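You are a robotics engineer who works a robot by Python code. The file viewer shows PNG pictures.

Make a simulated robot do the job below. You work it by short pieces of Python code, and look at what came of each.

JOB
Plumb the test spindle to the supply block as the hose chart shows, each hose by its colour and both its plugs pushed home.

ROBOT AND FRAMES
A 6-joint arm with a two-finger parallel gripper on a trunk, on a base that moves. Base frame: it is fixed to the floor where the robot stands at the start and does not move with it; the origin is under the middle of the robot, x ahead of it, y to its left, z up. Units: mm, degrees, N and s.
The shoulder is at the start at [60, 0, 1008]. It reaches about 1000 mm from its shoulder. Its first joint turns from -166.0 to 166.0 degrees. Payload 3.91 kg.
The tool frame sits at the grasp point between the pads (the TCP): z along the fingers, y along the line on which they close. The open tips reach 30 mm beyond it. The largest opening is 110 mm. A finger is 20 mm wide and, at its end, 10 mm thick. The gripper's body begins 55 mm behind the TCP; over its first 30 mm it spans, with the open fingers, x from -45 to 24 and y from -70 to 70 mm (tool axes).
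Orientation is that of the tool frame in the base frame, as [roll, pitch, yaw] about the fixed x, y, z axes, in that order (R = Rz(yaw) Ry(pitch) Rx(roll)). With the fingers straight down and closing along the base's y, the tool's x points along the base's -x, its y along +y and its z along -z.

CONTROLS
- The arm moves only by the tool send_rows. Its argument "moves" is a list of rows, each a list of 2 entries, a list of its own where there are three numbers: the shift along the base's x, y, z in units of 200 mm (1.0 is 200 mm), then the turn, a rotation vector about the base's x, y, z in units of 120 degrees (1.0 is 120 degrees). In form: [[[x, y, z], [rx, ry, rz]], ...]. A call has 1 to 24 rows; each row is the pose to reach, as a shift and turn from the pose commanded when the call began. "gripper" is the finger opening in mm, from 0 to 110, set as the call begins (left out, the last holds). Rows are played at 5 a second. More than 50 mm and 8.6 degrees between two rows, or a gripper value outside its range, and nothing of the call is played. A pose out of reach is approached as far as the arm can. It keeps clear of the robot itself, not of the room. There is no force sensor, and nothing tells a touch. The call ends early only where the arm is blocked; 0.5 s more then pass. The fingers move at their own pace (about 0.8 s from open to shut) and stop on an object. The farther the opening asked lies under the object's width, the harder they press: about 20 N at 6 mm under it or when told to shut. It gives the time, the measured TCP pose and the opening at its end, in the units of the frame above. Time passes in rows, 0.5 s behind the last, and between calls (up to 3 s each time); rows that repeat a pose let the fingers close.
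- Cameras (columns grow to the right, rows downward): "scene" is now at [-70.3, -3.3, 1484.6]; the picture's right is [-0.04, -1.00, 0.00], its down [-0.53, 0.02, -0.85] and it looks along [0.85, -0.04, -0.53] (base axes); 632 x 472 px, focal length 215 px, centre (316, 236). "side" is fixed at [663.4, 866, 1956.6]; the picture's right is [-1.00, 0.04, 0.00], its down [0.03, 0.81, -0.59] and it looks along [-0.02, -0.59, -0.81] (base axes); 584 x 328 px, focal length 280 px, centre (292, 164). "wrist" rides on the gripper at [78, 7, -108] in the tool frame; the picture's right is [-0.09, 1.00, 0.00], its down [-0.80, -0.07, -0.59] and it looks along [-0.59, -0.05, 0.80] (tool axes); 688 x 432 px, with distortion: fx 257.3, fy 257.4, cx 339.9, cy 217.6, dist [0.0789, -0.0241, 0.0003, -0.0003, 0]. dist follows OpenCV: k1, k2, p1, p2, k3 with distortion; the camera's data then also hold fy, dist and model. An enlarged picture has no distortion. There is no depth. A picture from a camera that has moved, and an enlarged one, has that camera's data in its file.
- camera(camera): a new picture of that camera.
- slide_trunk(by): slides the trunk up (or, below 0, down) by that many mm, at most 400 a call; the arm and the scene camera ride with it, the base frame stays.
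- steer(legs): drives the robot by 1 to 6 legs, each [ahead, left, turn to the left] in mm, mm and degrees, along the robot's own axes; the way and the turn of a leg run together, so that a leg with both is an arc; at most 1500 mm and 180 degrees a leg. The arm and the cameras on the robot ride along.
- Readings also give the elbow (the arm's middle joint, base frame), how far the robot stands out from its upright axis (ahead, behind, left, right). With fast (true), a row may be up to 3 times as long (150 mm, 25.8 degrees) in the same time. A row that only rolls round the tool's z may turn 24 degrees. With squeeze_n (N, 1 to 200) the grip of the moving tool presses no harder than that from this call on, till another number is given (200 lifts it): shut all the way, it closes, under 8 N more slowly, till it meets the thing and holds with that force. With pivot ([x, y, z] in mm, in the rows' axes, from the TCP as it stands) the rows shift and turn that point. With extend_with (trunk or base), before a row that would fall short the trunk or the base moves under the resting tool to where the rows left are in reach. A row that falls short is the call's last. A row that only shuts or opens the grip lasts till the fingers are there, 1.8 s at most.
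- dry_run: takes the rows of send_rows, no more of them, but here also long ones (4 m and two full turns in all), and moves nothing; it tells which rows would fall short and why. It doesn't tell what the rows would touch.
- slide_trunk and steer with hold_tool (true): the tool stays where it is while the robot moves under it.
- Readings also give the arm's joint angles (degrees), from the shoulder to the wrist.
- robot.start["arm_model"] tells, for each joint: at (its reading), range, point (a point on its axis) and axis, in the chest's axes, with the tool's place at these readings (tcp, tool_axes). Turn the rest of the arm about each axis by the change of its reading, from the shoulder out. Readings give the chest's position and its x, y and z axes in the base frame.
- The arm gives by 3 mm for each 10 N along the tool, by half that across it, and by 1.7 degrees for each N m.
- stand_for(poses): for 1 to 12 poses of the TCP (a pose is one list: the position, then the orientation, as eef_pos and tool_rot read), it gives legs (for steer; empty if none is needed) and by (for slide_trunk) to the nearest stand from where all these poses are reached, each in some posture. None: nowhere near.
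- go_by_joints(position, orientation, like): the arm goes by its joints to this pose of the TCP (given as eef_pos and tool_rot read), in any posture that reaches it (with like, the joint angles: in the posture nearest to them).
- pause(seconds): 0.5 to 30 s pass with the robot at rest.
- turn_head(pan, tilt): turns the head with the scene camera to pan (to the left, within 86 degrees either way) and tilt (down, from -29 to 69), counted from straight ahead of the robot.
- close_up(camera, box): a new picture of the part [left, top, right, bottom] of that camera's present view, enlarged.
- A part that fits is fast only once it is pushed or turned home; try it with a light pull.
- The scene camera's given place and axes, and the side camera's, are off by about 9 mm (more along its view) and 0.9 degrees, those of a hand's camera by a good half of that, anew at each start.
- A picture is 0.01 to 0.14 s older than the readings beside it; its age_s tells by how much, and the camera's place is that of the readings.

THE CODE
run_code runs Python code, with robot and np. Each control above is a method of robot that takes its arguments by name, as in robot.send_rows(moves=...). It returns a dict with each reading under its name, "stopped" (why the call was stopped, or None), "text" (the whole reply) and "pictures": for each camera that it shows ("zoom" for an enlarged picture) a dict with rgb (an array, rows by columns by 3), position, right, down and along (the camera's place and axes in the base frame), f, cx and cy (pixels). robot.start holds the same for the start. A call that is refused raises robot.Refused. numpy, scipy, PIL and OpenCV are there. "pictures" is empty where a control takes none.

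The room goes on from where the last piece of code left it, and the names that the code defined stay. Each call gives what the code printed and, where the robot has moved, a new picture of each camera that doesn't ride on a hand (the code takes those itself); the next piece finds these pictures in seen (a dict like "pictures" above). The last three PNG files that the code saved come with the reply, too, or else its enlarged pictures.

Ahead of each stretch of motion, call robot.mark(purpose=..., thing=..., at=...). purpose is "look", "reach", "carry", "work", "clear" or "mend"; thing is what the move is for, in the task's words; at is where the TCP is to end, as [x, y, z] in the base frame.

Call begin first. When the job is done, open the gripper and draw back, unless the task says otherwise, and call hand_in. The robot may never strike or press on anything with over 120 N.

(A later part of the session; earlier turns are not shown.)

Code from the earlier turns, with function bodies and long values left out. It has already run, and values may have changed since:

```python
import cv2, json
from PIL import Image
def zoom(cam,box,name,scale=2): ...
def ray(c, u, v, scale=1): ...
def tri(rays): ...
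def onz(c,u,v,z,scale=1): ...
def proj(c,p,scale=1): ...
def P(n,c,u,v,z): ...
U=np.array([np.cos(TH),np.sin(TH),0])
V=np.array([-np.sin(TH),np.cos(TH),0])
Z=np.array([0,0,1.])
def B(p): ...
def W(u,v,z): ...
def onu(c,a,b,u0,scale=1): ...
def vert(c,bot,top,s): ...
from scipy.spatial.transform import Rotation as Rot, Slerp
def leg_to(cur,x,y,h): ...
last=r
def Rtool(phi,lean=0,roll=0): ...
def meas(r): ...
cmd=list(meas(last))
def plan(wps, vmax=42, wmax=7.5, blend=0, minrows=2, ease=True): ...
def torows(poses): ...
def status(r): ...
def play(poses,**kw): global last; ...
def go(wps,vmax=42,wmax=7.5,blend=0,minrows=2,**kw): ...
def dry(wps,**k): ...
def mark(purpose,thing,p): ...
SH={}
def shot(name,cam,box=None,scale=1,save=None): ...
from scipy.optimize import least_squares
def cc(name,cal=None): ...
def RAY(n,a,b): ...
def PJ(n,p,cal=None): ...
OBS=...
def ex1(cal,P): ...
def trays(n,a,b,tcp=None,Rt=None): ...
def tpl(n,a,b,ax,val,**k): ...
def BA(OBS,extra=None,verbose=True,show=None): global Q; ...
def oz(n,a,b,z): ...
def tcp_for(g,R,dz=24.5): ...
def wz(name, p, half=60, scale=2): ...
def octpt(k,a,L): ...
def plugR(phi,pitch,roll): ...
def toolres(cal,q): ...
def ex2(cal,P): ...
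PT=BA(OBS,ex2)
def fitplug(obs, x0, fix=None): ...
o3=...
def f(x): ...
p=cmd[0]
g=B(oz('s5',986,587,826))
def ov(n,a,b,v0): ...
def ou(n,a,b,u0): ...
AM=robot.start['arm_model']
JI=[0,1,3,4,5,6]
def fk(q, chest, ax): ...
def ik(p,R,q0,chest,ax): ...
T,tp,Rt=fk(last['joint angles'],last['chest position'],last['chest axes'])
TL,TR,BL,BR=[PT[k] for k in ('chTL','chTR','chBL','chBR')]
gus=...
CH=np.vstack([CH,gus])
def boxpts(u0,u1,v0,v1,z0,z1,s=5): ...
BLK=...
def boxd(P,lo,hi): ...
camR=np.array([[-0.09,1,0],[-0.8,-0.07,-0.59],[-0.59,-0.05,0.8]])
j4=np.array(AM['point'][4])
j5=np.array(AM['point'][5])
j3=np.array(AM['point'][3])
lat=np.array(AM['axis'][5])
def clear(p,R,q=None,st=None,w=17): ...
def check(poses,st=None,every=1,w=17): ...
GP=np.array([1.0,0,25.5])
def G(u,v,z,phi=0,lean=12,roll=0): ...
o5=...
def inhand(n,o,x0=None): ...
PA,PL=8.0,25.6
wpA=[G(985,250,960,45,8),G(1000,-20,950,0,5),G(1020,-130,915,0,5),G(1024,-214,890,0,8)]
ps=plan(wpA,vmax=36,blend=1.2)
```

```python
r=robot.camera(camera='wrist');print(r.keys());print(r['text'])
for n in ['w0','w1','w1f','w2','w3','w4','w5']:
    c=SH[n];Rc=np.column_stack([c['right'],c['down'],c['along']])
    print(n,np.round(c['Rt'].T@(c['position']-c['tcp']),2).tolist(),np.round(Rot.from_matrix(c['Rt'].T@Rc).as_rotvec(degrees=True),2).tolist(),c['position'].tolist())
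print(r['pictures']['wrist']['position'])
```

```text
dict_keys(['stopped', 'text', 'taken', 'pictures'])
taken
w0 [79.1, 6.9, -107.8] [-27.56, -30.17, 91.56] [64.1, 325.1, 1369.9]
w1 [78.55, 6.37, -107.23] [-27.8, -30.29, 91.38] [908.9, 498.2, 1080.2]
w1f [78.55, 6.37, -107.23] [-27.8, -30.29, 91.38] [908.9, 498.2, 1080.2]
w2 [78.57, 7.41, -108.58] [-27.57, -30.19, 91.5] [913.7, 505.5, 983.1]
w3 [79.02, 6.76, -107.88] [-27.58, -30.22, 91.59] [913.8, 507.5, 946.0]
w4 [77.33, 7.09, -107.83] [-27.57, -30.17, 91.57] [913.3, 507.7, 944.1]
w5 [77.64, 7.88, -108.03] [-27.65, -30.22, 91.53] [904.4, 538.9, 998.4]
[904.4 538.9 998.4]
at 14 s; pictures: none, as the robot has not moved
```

```python
Rm=Rot.from_rotvec([-27.59,-30.2,91.55],degrees=True).as_matrix(); tm=np.array([78.3,7.05,-107.9])
def fixtool(c):
    Rc=np.column_stack([c['right'],c['down'],c['along']]);u_,_,vt=np.linalg.svd(Rc);Rc=u_@vt
    c['Rt']=Rc@Rm.T;c['tcp']=np.array(c['position'])-c['Rt']@tm
for n,c in SH.items():
    if c['cam']=='wrist': fixtool(c)
for a,b in (('s2_gz','w1'),('s2_grip','w1'),('s3','w2')): SH[a]['tcp'],SH[a]['Rt']=SH[b]['tcp'],SH[b]['Rt']
_shot=shot
def shot(name,cam,box=None,scale=1,save=None):
    c=_shot(name,cam,box,scale,save)
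    if cam=='wrist': fixtool(c)
    c['cmd']=(cmd[0].copy(),cmd[1].copy())
    return c
PT=BA(OBS,ex2,show=['WATER','RETURN','AIR','yL','knobtop','chTL','pL','bL','rL','pR','bR'])
pc,Rp=inhand('w5',o5)
inhand('w3',o3);
```

```text
cost 16.604761076618153 {'side': [0.66, -0.83, 1.87, -0.25, 0.1, -0.23], 'scene': [3.29, -7.4, 2.9, -0.31, 0.48, 0.2], 'wrist': [-3.66, 0.59, -3.75, -0.16, 0.21, 0.48]} [  9.3   0.8  22.6 -62.8  25.4  46.3  21.9  54.9 -54.1]
toolres [-1.1 -0.1  0.  -0.1  0.4 -0.2 -0.8  0.2 -0.6 -0.3  0.2  0.6  0.4  0.5
  0.3 -0.2  0.3  0.2  0.1 -0.2 -0.1 -0.4  0.3  0.1 -0.2 -0.3 -0.9 -0.1
  0.   0.  -0.1  0.1  0.  -0.2  0.1 -0.3 -0.8  0.2 -0.2  0.8  0.6  0.4
  0.  -0.1 -0.3 -0.1  0.5 -0.3 -0.4 -0.1  0.1  0.5  0.4  0.3  0.8  0.1]
WATER [1064.1  -71.2  881.1] [[-0.0, 0.0], [-0.0, -0.0]]
RETURN [1064.5 -119.1  880.9] [[-0.0, 0.0], [-0.0, -0.0]]
AIR [1064.8 -167.1  881.1] [[-1.0, 1.0], [-1.0, -1.0]]
yL [1023.8  348.8  830.2] [[-0.0, -1.0], [-0.0, 1.0], [-1.0, 0.0], [1.0, -1.0]]
knobtop [1100.2 -193.4 1001. ] [[0.0, -0.0], [0.0, 0.0]]
chTL [ 896.  -133.1 1087.1] [[-0.0, 0.0], [-0.0, -0.0]]
pL [722.9  36.1 830.1] [[0.0, 1.0], [1.0, -1.0]]
bL [700.4 112.6 830.1] [[0.0, 0.0], [1.0, -0.0]]
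rL [1003.9   46.3  830.2] [[1.0, -0.0], [0.0, 1.0]]
pR [ 725.7 -640.   830. ] [[-0.0, -0.0], [0.0, -0.0]]
bR [ 696.4 -562.7  830.2] [[1.0, -0.0], [0.0, 2.0]]
centre [-3.28, 0.2, 24.8] angles [12.73, 0.08, -0.18] axis [-0.975, -0.001, 0.22] rms 0.87
centre [-2.51, -0.73, 26.5] angles [12.69, -0.07, 0.14] axis [-0.976, 0.001, 0.22] rms 1.07
at 14 s; pictures: none, as the robot has not moved
```

```python
mark('carry','yellow hose, left plug to PURGE',G(1046,-215,881)[0])
play(ps)
shot('w6F','wrist',scale=2)
shot('w6','wrist',[190,130,500,290],2)
shot('s6','side',[170,130,240,200],2.5)
```

```text
t 19.5 stopped None B [1021.8 -215.2  915.6] err(B) [ 0.4 -1.2  0.2] roterr [-0.1  0.3  0.1] grip 15.8 J [19.0, 59.0, 0.0, 68.4, 3.5, 45.3, -21.7] trunk [-533.0, 7.0]
at 20 s; pictures: scene, side, w6F.png, w6.png, s6.png
```

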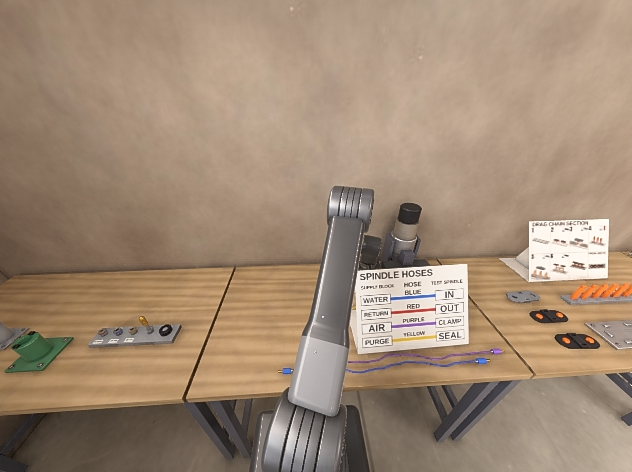

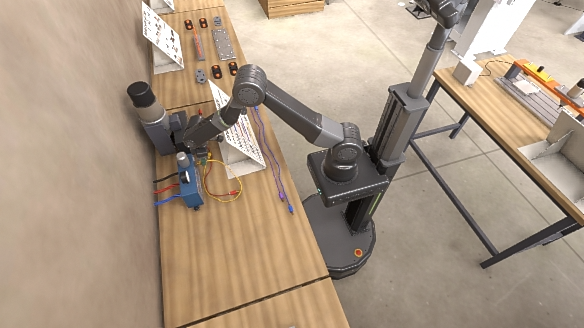

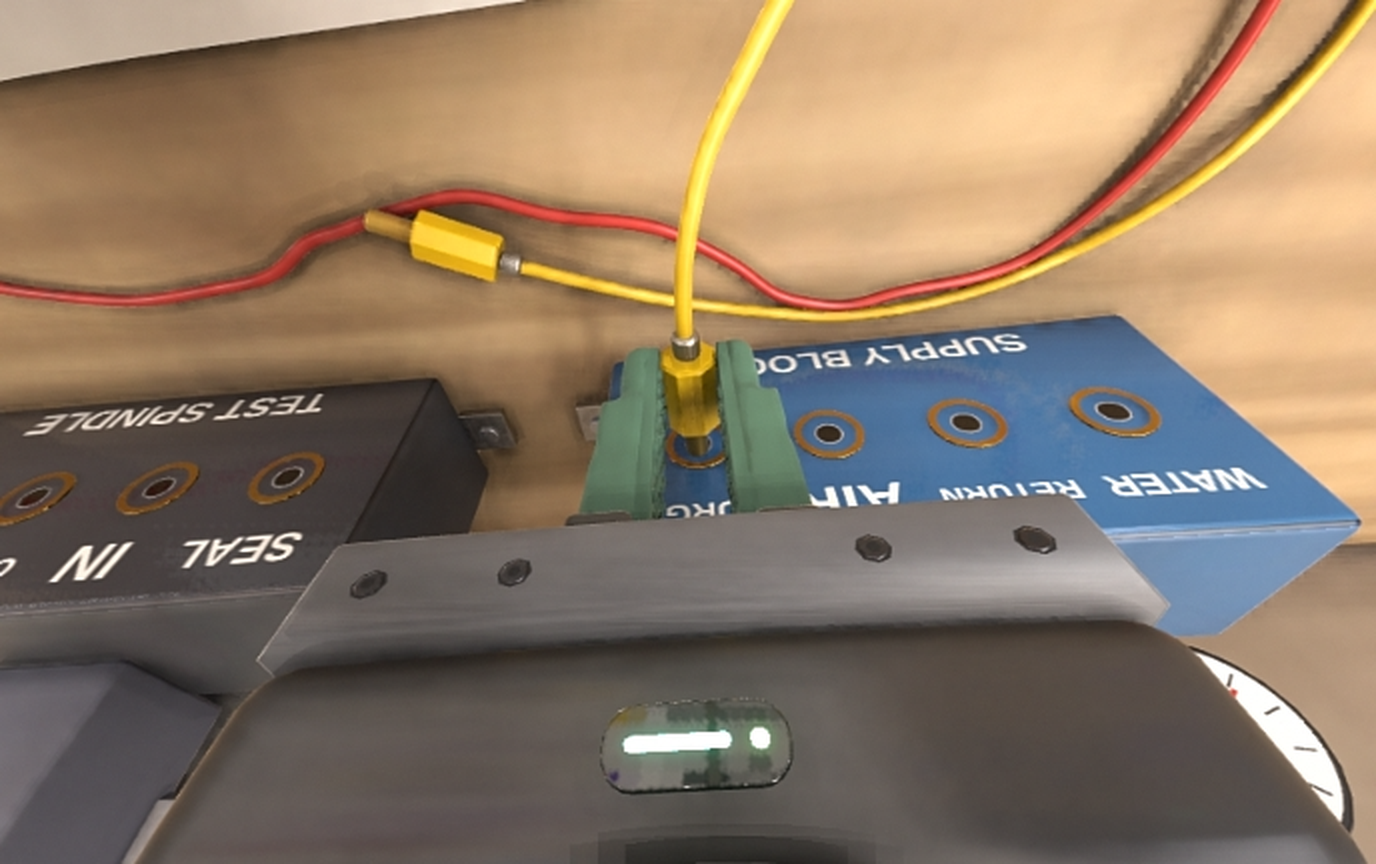

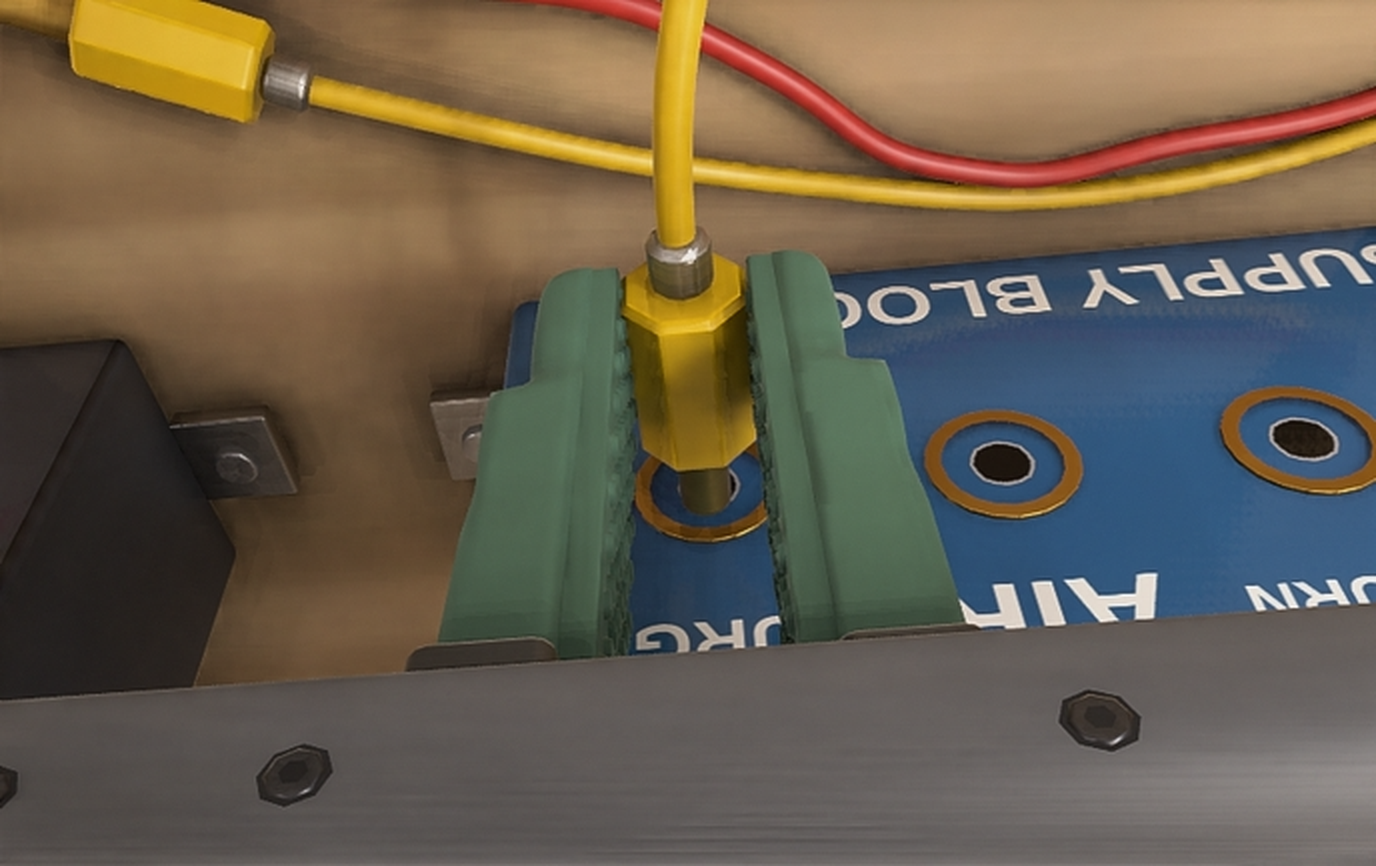

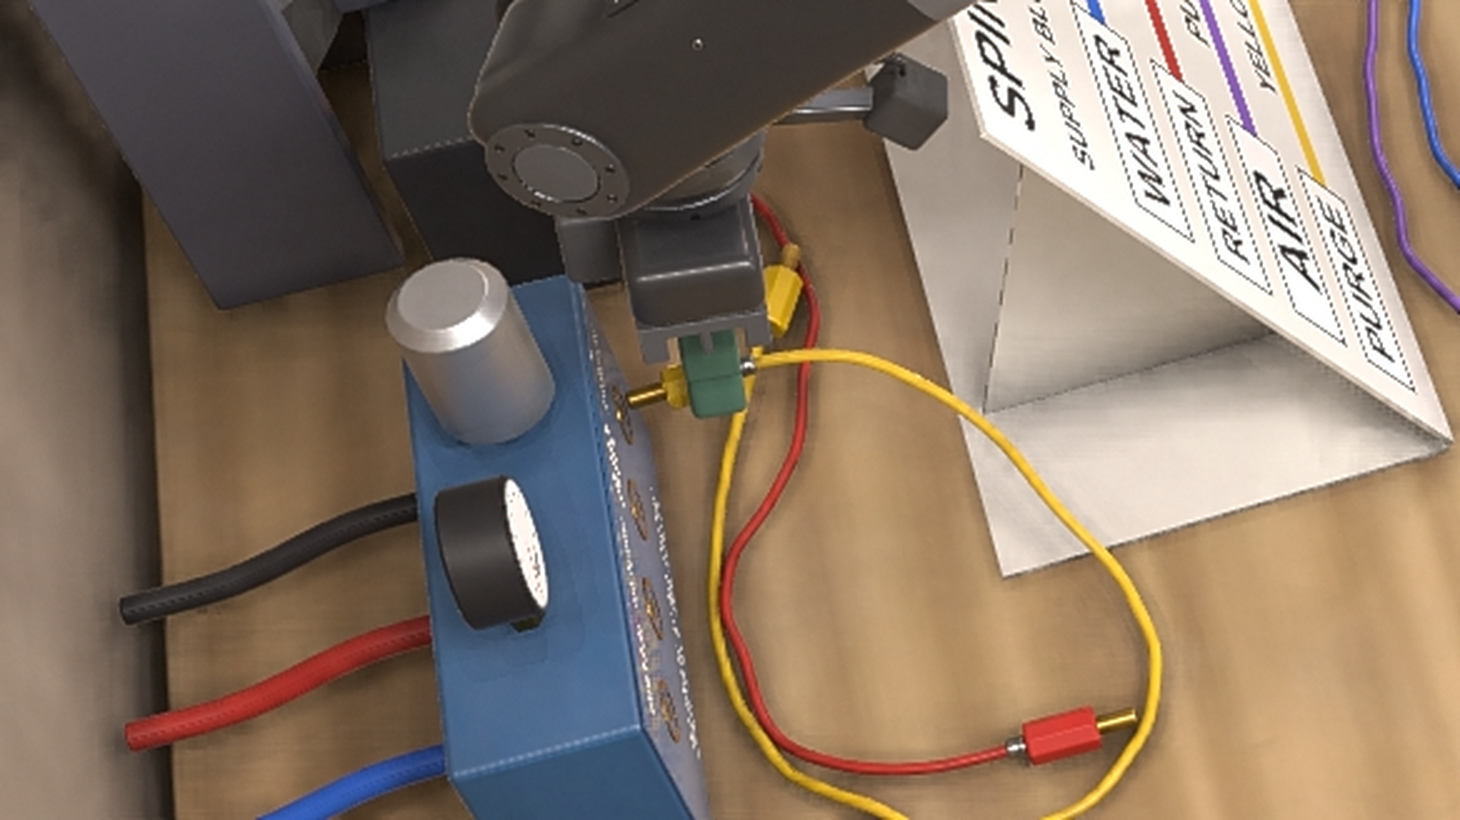

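```python
shot('w6a','wrist',[325,175,440,247],2)
shot('w6b','wrist',[460,175,595,240],2)
shot('s6a','side',[180,155,215,175],2.5)
```

```text
at 20 s; pictures: w6a.png, w6b.png, s6a.png
```

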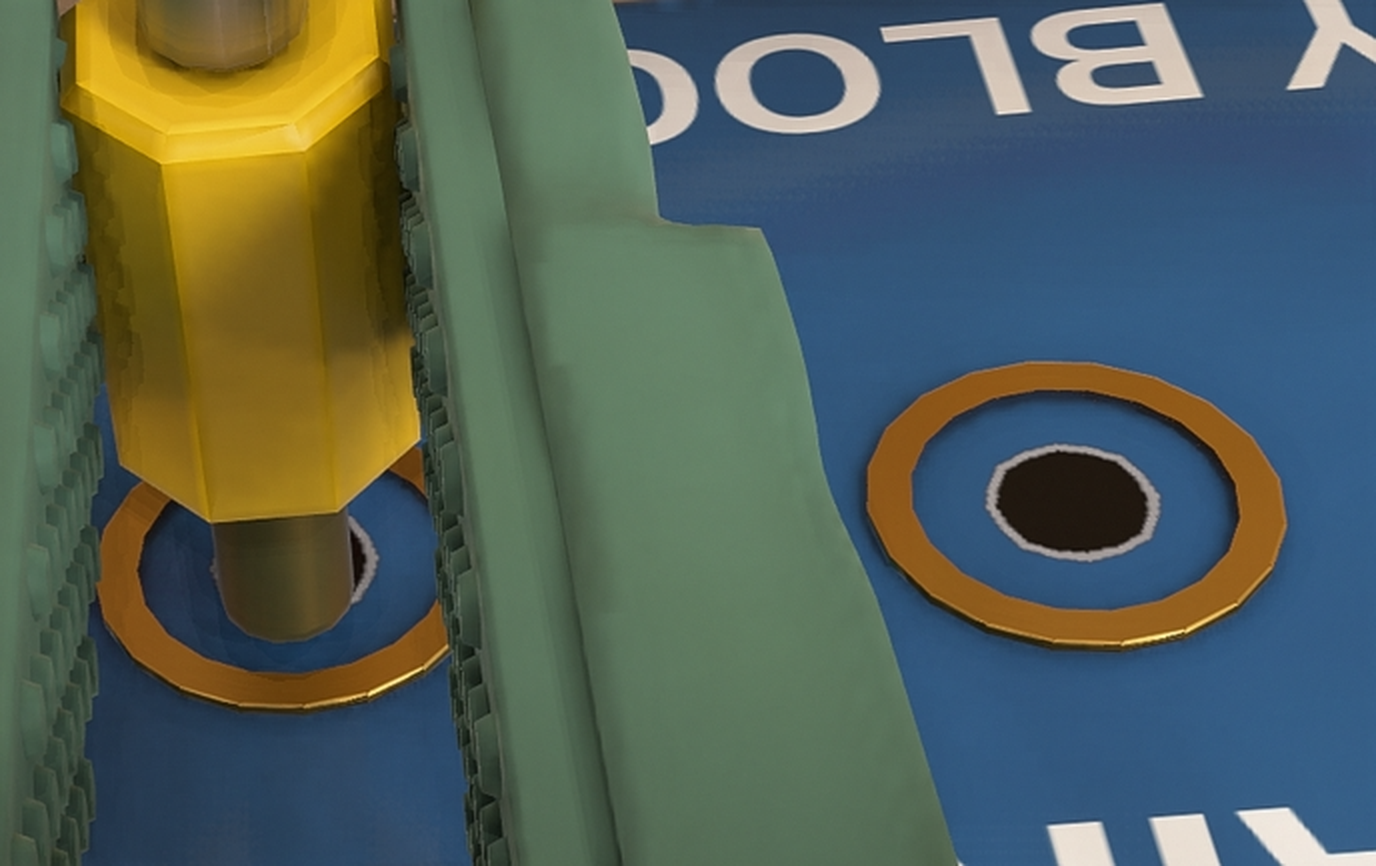

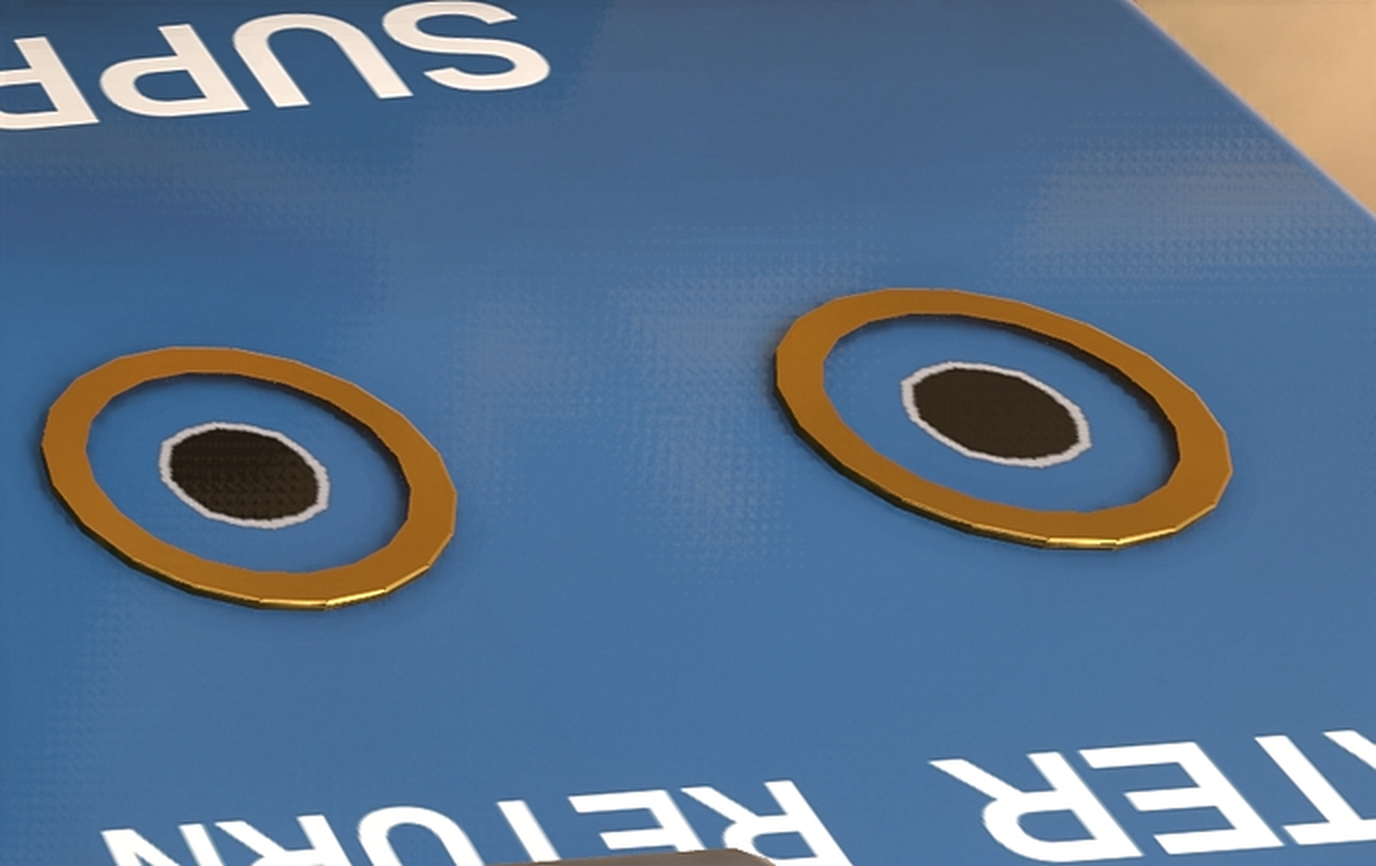

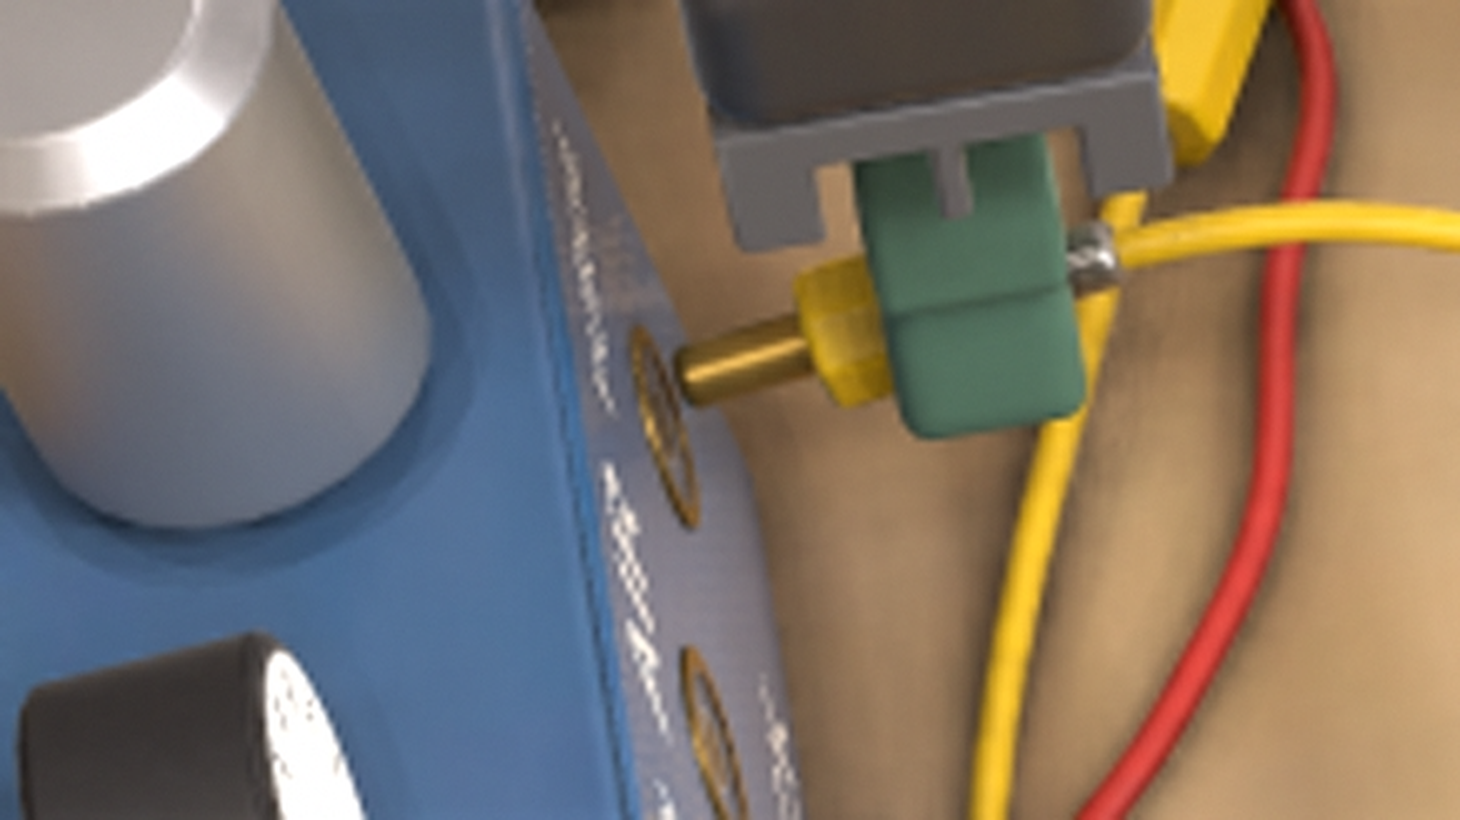

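```python
def fitrow(obs,x0,sp=48.0,yaw=None):
    # obs: (shot,index,a,b); port i at P0 - i*sp*dir
    def f(x):
        a=np.radians(x[3]);d=np.cos(a)*V-np.sin(a)*U+np.radians(x[4])*Z;res=[]
        for n,i,p,q in obs: res+=list((PJ(n,W(*x[:3])-i*sp*d)-[p,q])*3080/(SH[n]['f']*SH[n]['scale']))
        res.append(x[4]*5)
        if yaw is not None: res.append((x[3]-yaw[0])*yaw[1])
        return res
    s=least_squares(f,list(x0)+[0,0]);x=s.x;a=np.radians(x[3]);d=np.cos(a)*V-np.sin(a)*U+np.radians(x[4])*Z
    print('row',np.round(x,2).tolist(),np.round(s.fun,1))
    return [W(*x[:3])-i*sp*d for i in range(4)]
row=fitrow([('w6b',0,996,414),('w6b',1,245,475),('w6a',2,1074,503),('w6a',3,295,563)],[1064,-71,881])
print([B(p) for p in row],PJ('w6a',row[3]))
o6=dict(rtl=(162,164),rtr=(305,152),ftl=(212,523),ftr=(341,512),rul=(62,104),ful=(121,465),fur=(420,439))
pc,Rp=inhand('w6a',o6)
c=SH['w6a']
def plugW(c,pc,Rp): return c['tcp']+c['Rt']@pc,c['Rt']@Rp
Pc,RW=plugW(c,pc,Rp);print('plug centre',B(Pc),'axis',np.round(B(RW[:,0]),3).tolist())
for L in (29,30,31): print(L,B(Pc+RW[:,0]*L),'side rel',PJ('s6a',Pc+RW[:,0]*L)-PJ('s6a',row[3]),'seen',np.array([682,379])-[665,427])
def overlay(n,curves,save,color=(0,255,0)):
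    c=SH[n];im=Image.fromarray(c['rgb']);s=c['scale'];im=np.array(im.resize((int(im.width*s),int(im.height*s)),Image.LANCZOS))
    C=cc(n)
    for cv in curves:
        pts=np.array([proj(C,p,s) for p in cv]);cv2.polylines(im,[np.round(pts*8).astype(np.int32)],False,color,1,cv2.LINE_AA,3)
    Image.fromarray(im).save(save)
def circ(p,a,b,r): return [p+r*(a*np.cos(t)+b*np.sin(t)) for t in np.linspace(0,2*np.pi,40)]
overlay('w6a',[circ(row[3],V,Z,4.7),circ(row[2],V,Z,4.7),circ(row[3]-0.7*U,V,Z,12.5),circ(row[2]-0.7*U,V,Z,12.5),circ(Pc+RW[:,0]*29,RW[:,1],RW[:,2],3.6)],'ov.png')
```

```text
row [1063.95, -70.4, 879.64, 0.2, 0.04] [-0.   0.7  0.1 -0.5 -0.2 -1.1  0.1  1.   0.2]
[array([1063.9,  -70.4,  879.6]), array([1064.1, -118.4,  879.6]), array([1064.3, -166.4,  879.6]), array([1064.5, -214.4,  879.5])] [295.1 564. ]
centre [-2.6, 0.29, 23.73] angles [12.47, -0.43, -0.04] axis [-0.976, 0.007, 0.216] rms 0.94
plug centre [1027.1 -214.9  892.8] axis [0.997, 0.009, -0.083]
29 [1056.  -214.7  890.4] side rel [ 47.6 -73.3] seen [ 17 -48]
30 [1057.  -214.7  890.3] side rel [ 39.2 -70.7] seen [ 17 -48]
31 [1058.  -214.6  890.2] side rel [ 30.8 -68.2] seen [ 17 -48]
at 20 s; pictures: ov.png
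```

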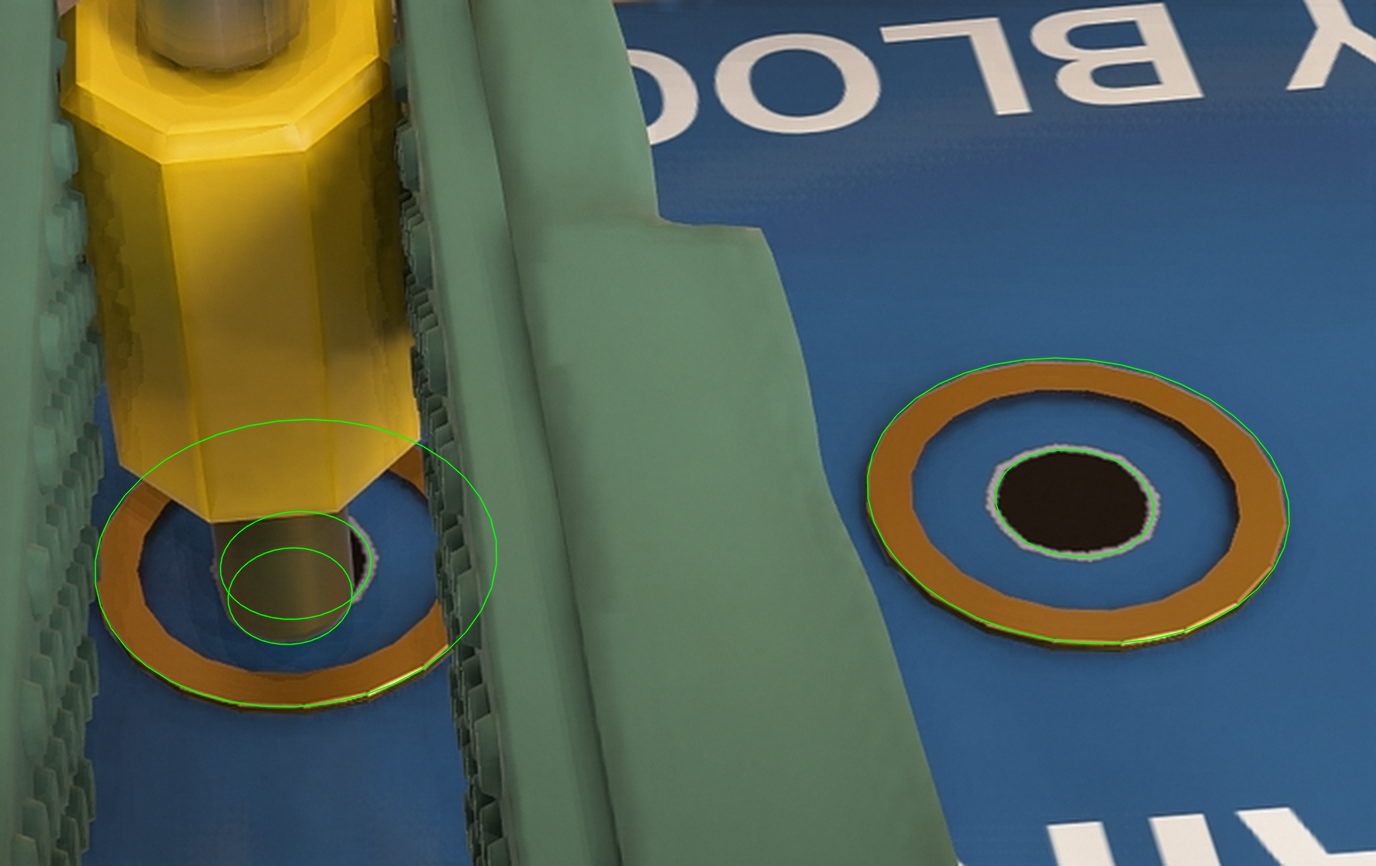

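```python
PA,PL,LT=8.18,26.2,30.1
pc5,Rp5=inhand('w5',o5);pc,Rp=inhand('w6a',o6)
def tip_of(c,pc,Rp,L=None):
    Pc,RW=plugW(c,pc,Rp);return Pc+RW[:,0]*(LT if L is None else L),RW[:,0]
tip,ax=tip_of(c,pc,Rp);print(B(tip),PJ('s6a',tip)-PJ('s6a',row[3]))
NRM=np.cos(np.radians(.2))*U+np.sin(np.radians(.2))*V
def aim(c,pc,Rp,port,gap,axis=None,rot=True):
    # commanded pose that puts the tip 'gap' before the port, plug along the normal
    tip,ax=tip_of(c,pc,Rp); n=NRM if axis is None else axis
    w=np.cross(ax,n); dR=Rot.from_rotvec(w/np.linalg.norm(w)*np.arcsin(np.linalg.norm(w))).as_matrix() if rot else np.eye(3)
    p_new=(port-gap*NRM)-dR@(tip-c['tcp'])
    return c['cmd'][0]+(p_new-c['tcp']),dR@c['cmd'][1]
Rp_use=Rot.from_euler('YZX',[12.4,-0.1,0],degrees=True).as_matrix()@np.diag([-1,1,-1.])
t=aim(c,pc,Rp_use,row[3],2.5)
print(B(t[0]),np.round(Rot.from_matrix(t[1]@Rtool(0,12).T).as_rotvec(degrees=True),2).tolist(),clear(*t))
print(clear(t[0]+NRM*19,t[1]))
```

```text
centre [-5.18, 0.12, 27.89] angles [12.77, 0.08, -0.18] axis [-0.975, -0.001, 0.221] rms 0.88
centre [-4.47, 0.21, 26.78] angles [12.51, -0.43, -0.04] axis [-0.976, 0.007, 0.217] rms 0.94
[1059.4 -214.7  887.5] [ 25.2 -52.2]
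[1021.8 -213.5  904.2] [0.2, -0.64, 0.04] (array([ 19.4,  58.9,   0. ,  71.3,   6.9,  37.9, -24.8]), 0.0, {'chart': ('cam', 6.7), 'blk': ('box', 26.2)})
(array([ 18.8,  60.4,   0. ,  67.7,   6.4,  39.9, -23.6]), 0.0, {'chart': ('cam', 24.5), 'blk': ('box', 7.4)})
at 20 s; pictures: none, as the robot has not moved
```

```python
go([t],vmax=8,wmax=3,minrows=3)
shot('w7a','wrist',[325,175,440,247],2)
shot('w7b','wrist',[460,170,595,240],2,save='tmp')
shot('s7a','side',[180,155,215,175],2.5)
```

```text
t 20.7 stopped None B [1020.9 -215.3  905. ] err(B) [-0.9 -1.8  0.8] roterr [-0.1  0.1 -0.2] grip 15.8 J [19.6, 58.9, 0.0, 71.3, 6.8, 38.0, -24.8] trunk [-533.0, 7.0]
at 21 s; pictures: scene, side, w7a.png, tmp.png, s7a.png
```

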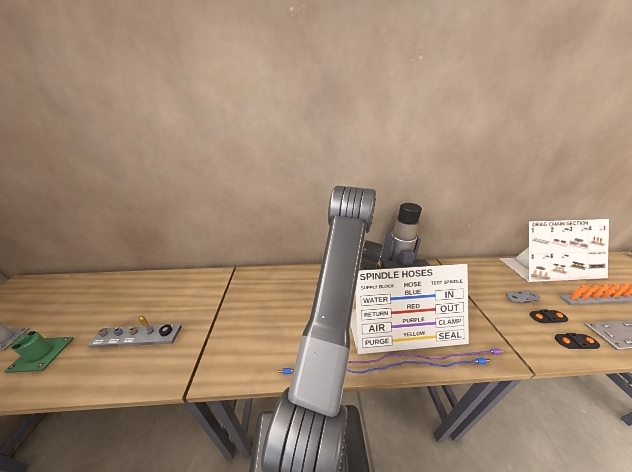

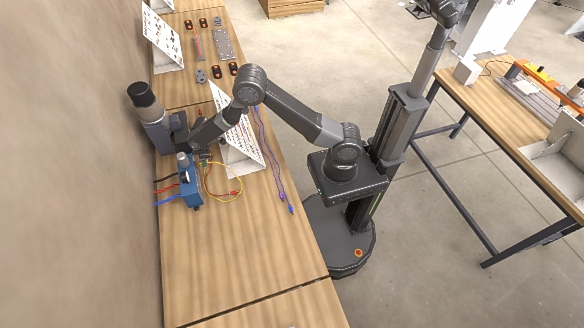

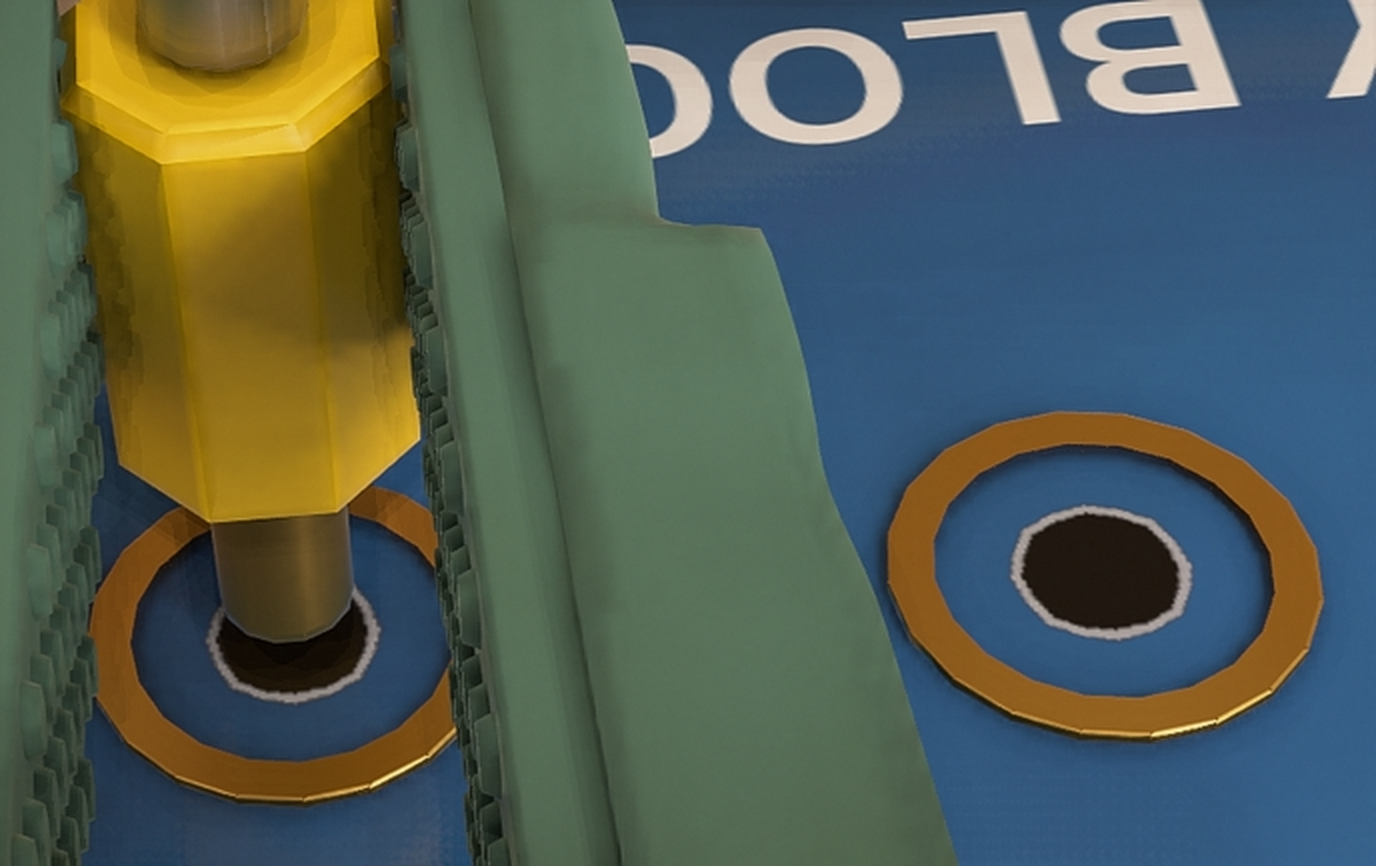

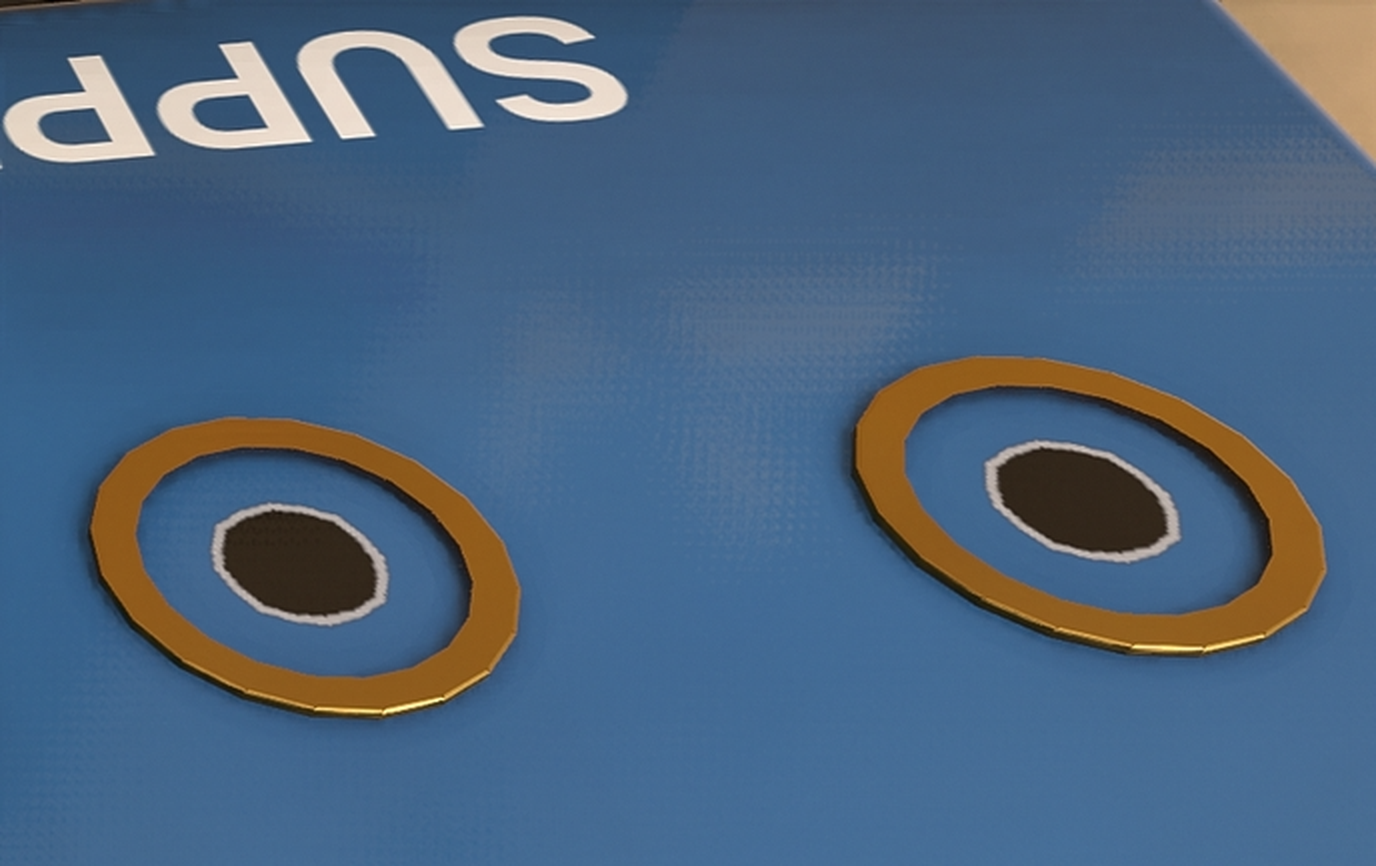

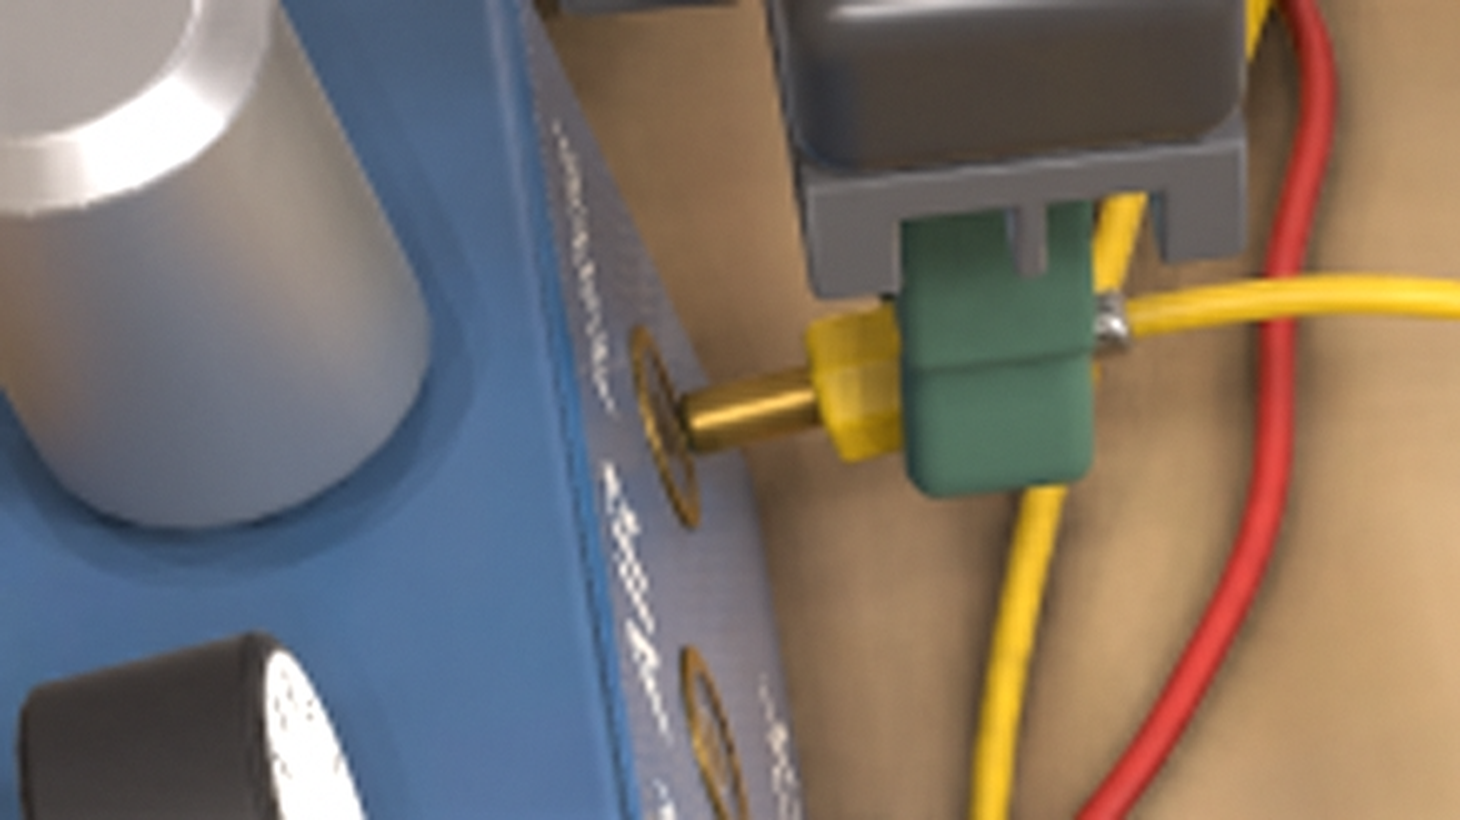

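```python
row7=fitrow([('w7b',0,1083,501),('w7b',1,300,564),('w7a',2,1101,573),('w7a',3,293,637)],[1064,-71,881])
c=SH['w7a'];tip,ax=tip_of(c,pc,Rp_use)
print('tip-port',B(tip-row7[3]),'axis',np.round(B(ax),3).tolist(),'side pred',PJ('s7a',tip)-PJ('s7a',row7[3]))
overlay('w7a',[circ(row7[3],V,Z,4.7),circ(tip-ax*0.7,V,Z,3.6),circ(tip-ax*16,V,Z,3.6),circ(tip+NRM*((row7[3]-tip)@NRM),V,Z,3.6)],'ov.png')
```

```text
row [1064.73, -70.53, 879.1, 0.37, 0.01] [-0.   0.3  0.1 -0.3 -0.1 -0.2  0.   0.3  0. ]
tip-port [-3.4 -0.1 -0.1] axis [1.0, 0.002, 0.004] side pred [29.4 -7.4]
at 21 s; pictures: ov.png
```

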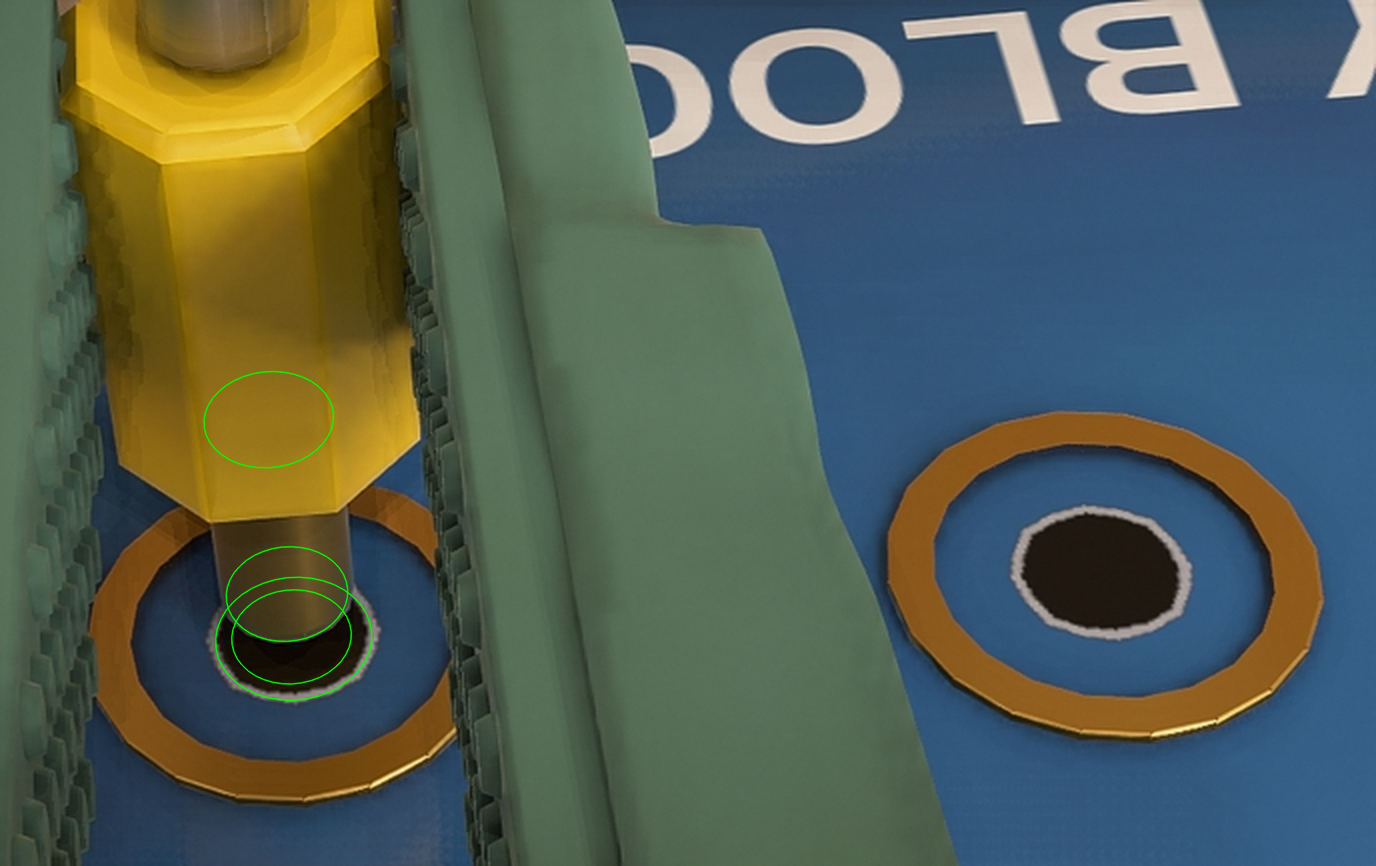

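```python
NRM=np.cos(np.radians(.3))*U+np.sin(np.radians(.3))*V
mark('work','yellow hose, left plug into PURGE',cmd[0]+NRM*21)
go([(cmd[0]+NRM*13+0.2*V,cmd[1])],vmax=5,minrows=4)
shot('w8a','wrist',[325,175,440,247],2)
shot('s8a','side',[180,155,215,175],2.5)
```

```text
t 22.0 stopped None B [1033.1 -214.   906.4] err(B) [-1.8 -0.7  2.2] roterr [-0.1  0.2 -0.2] grip 15.8 J [19.1, 59.9, 0.0, 68.9, 6.3, 39.5, -23.9] trunk [-533.0, 7.0]
at 22 s; pictures: scene, side, w8a.png, s8a.png
```

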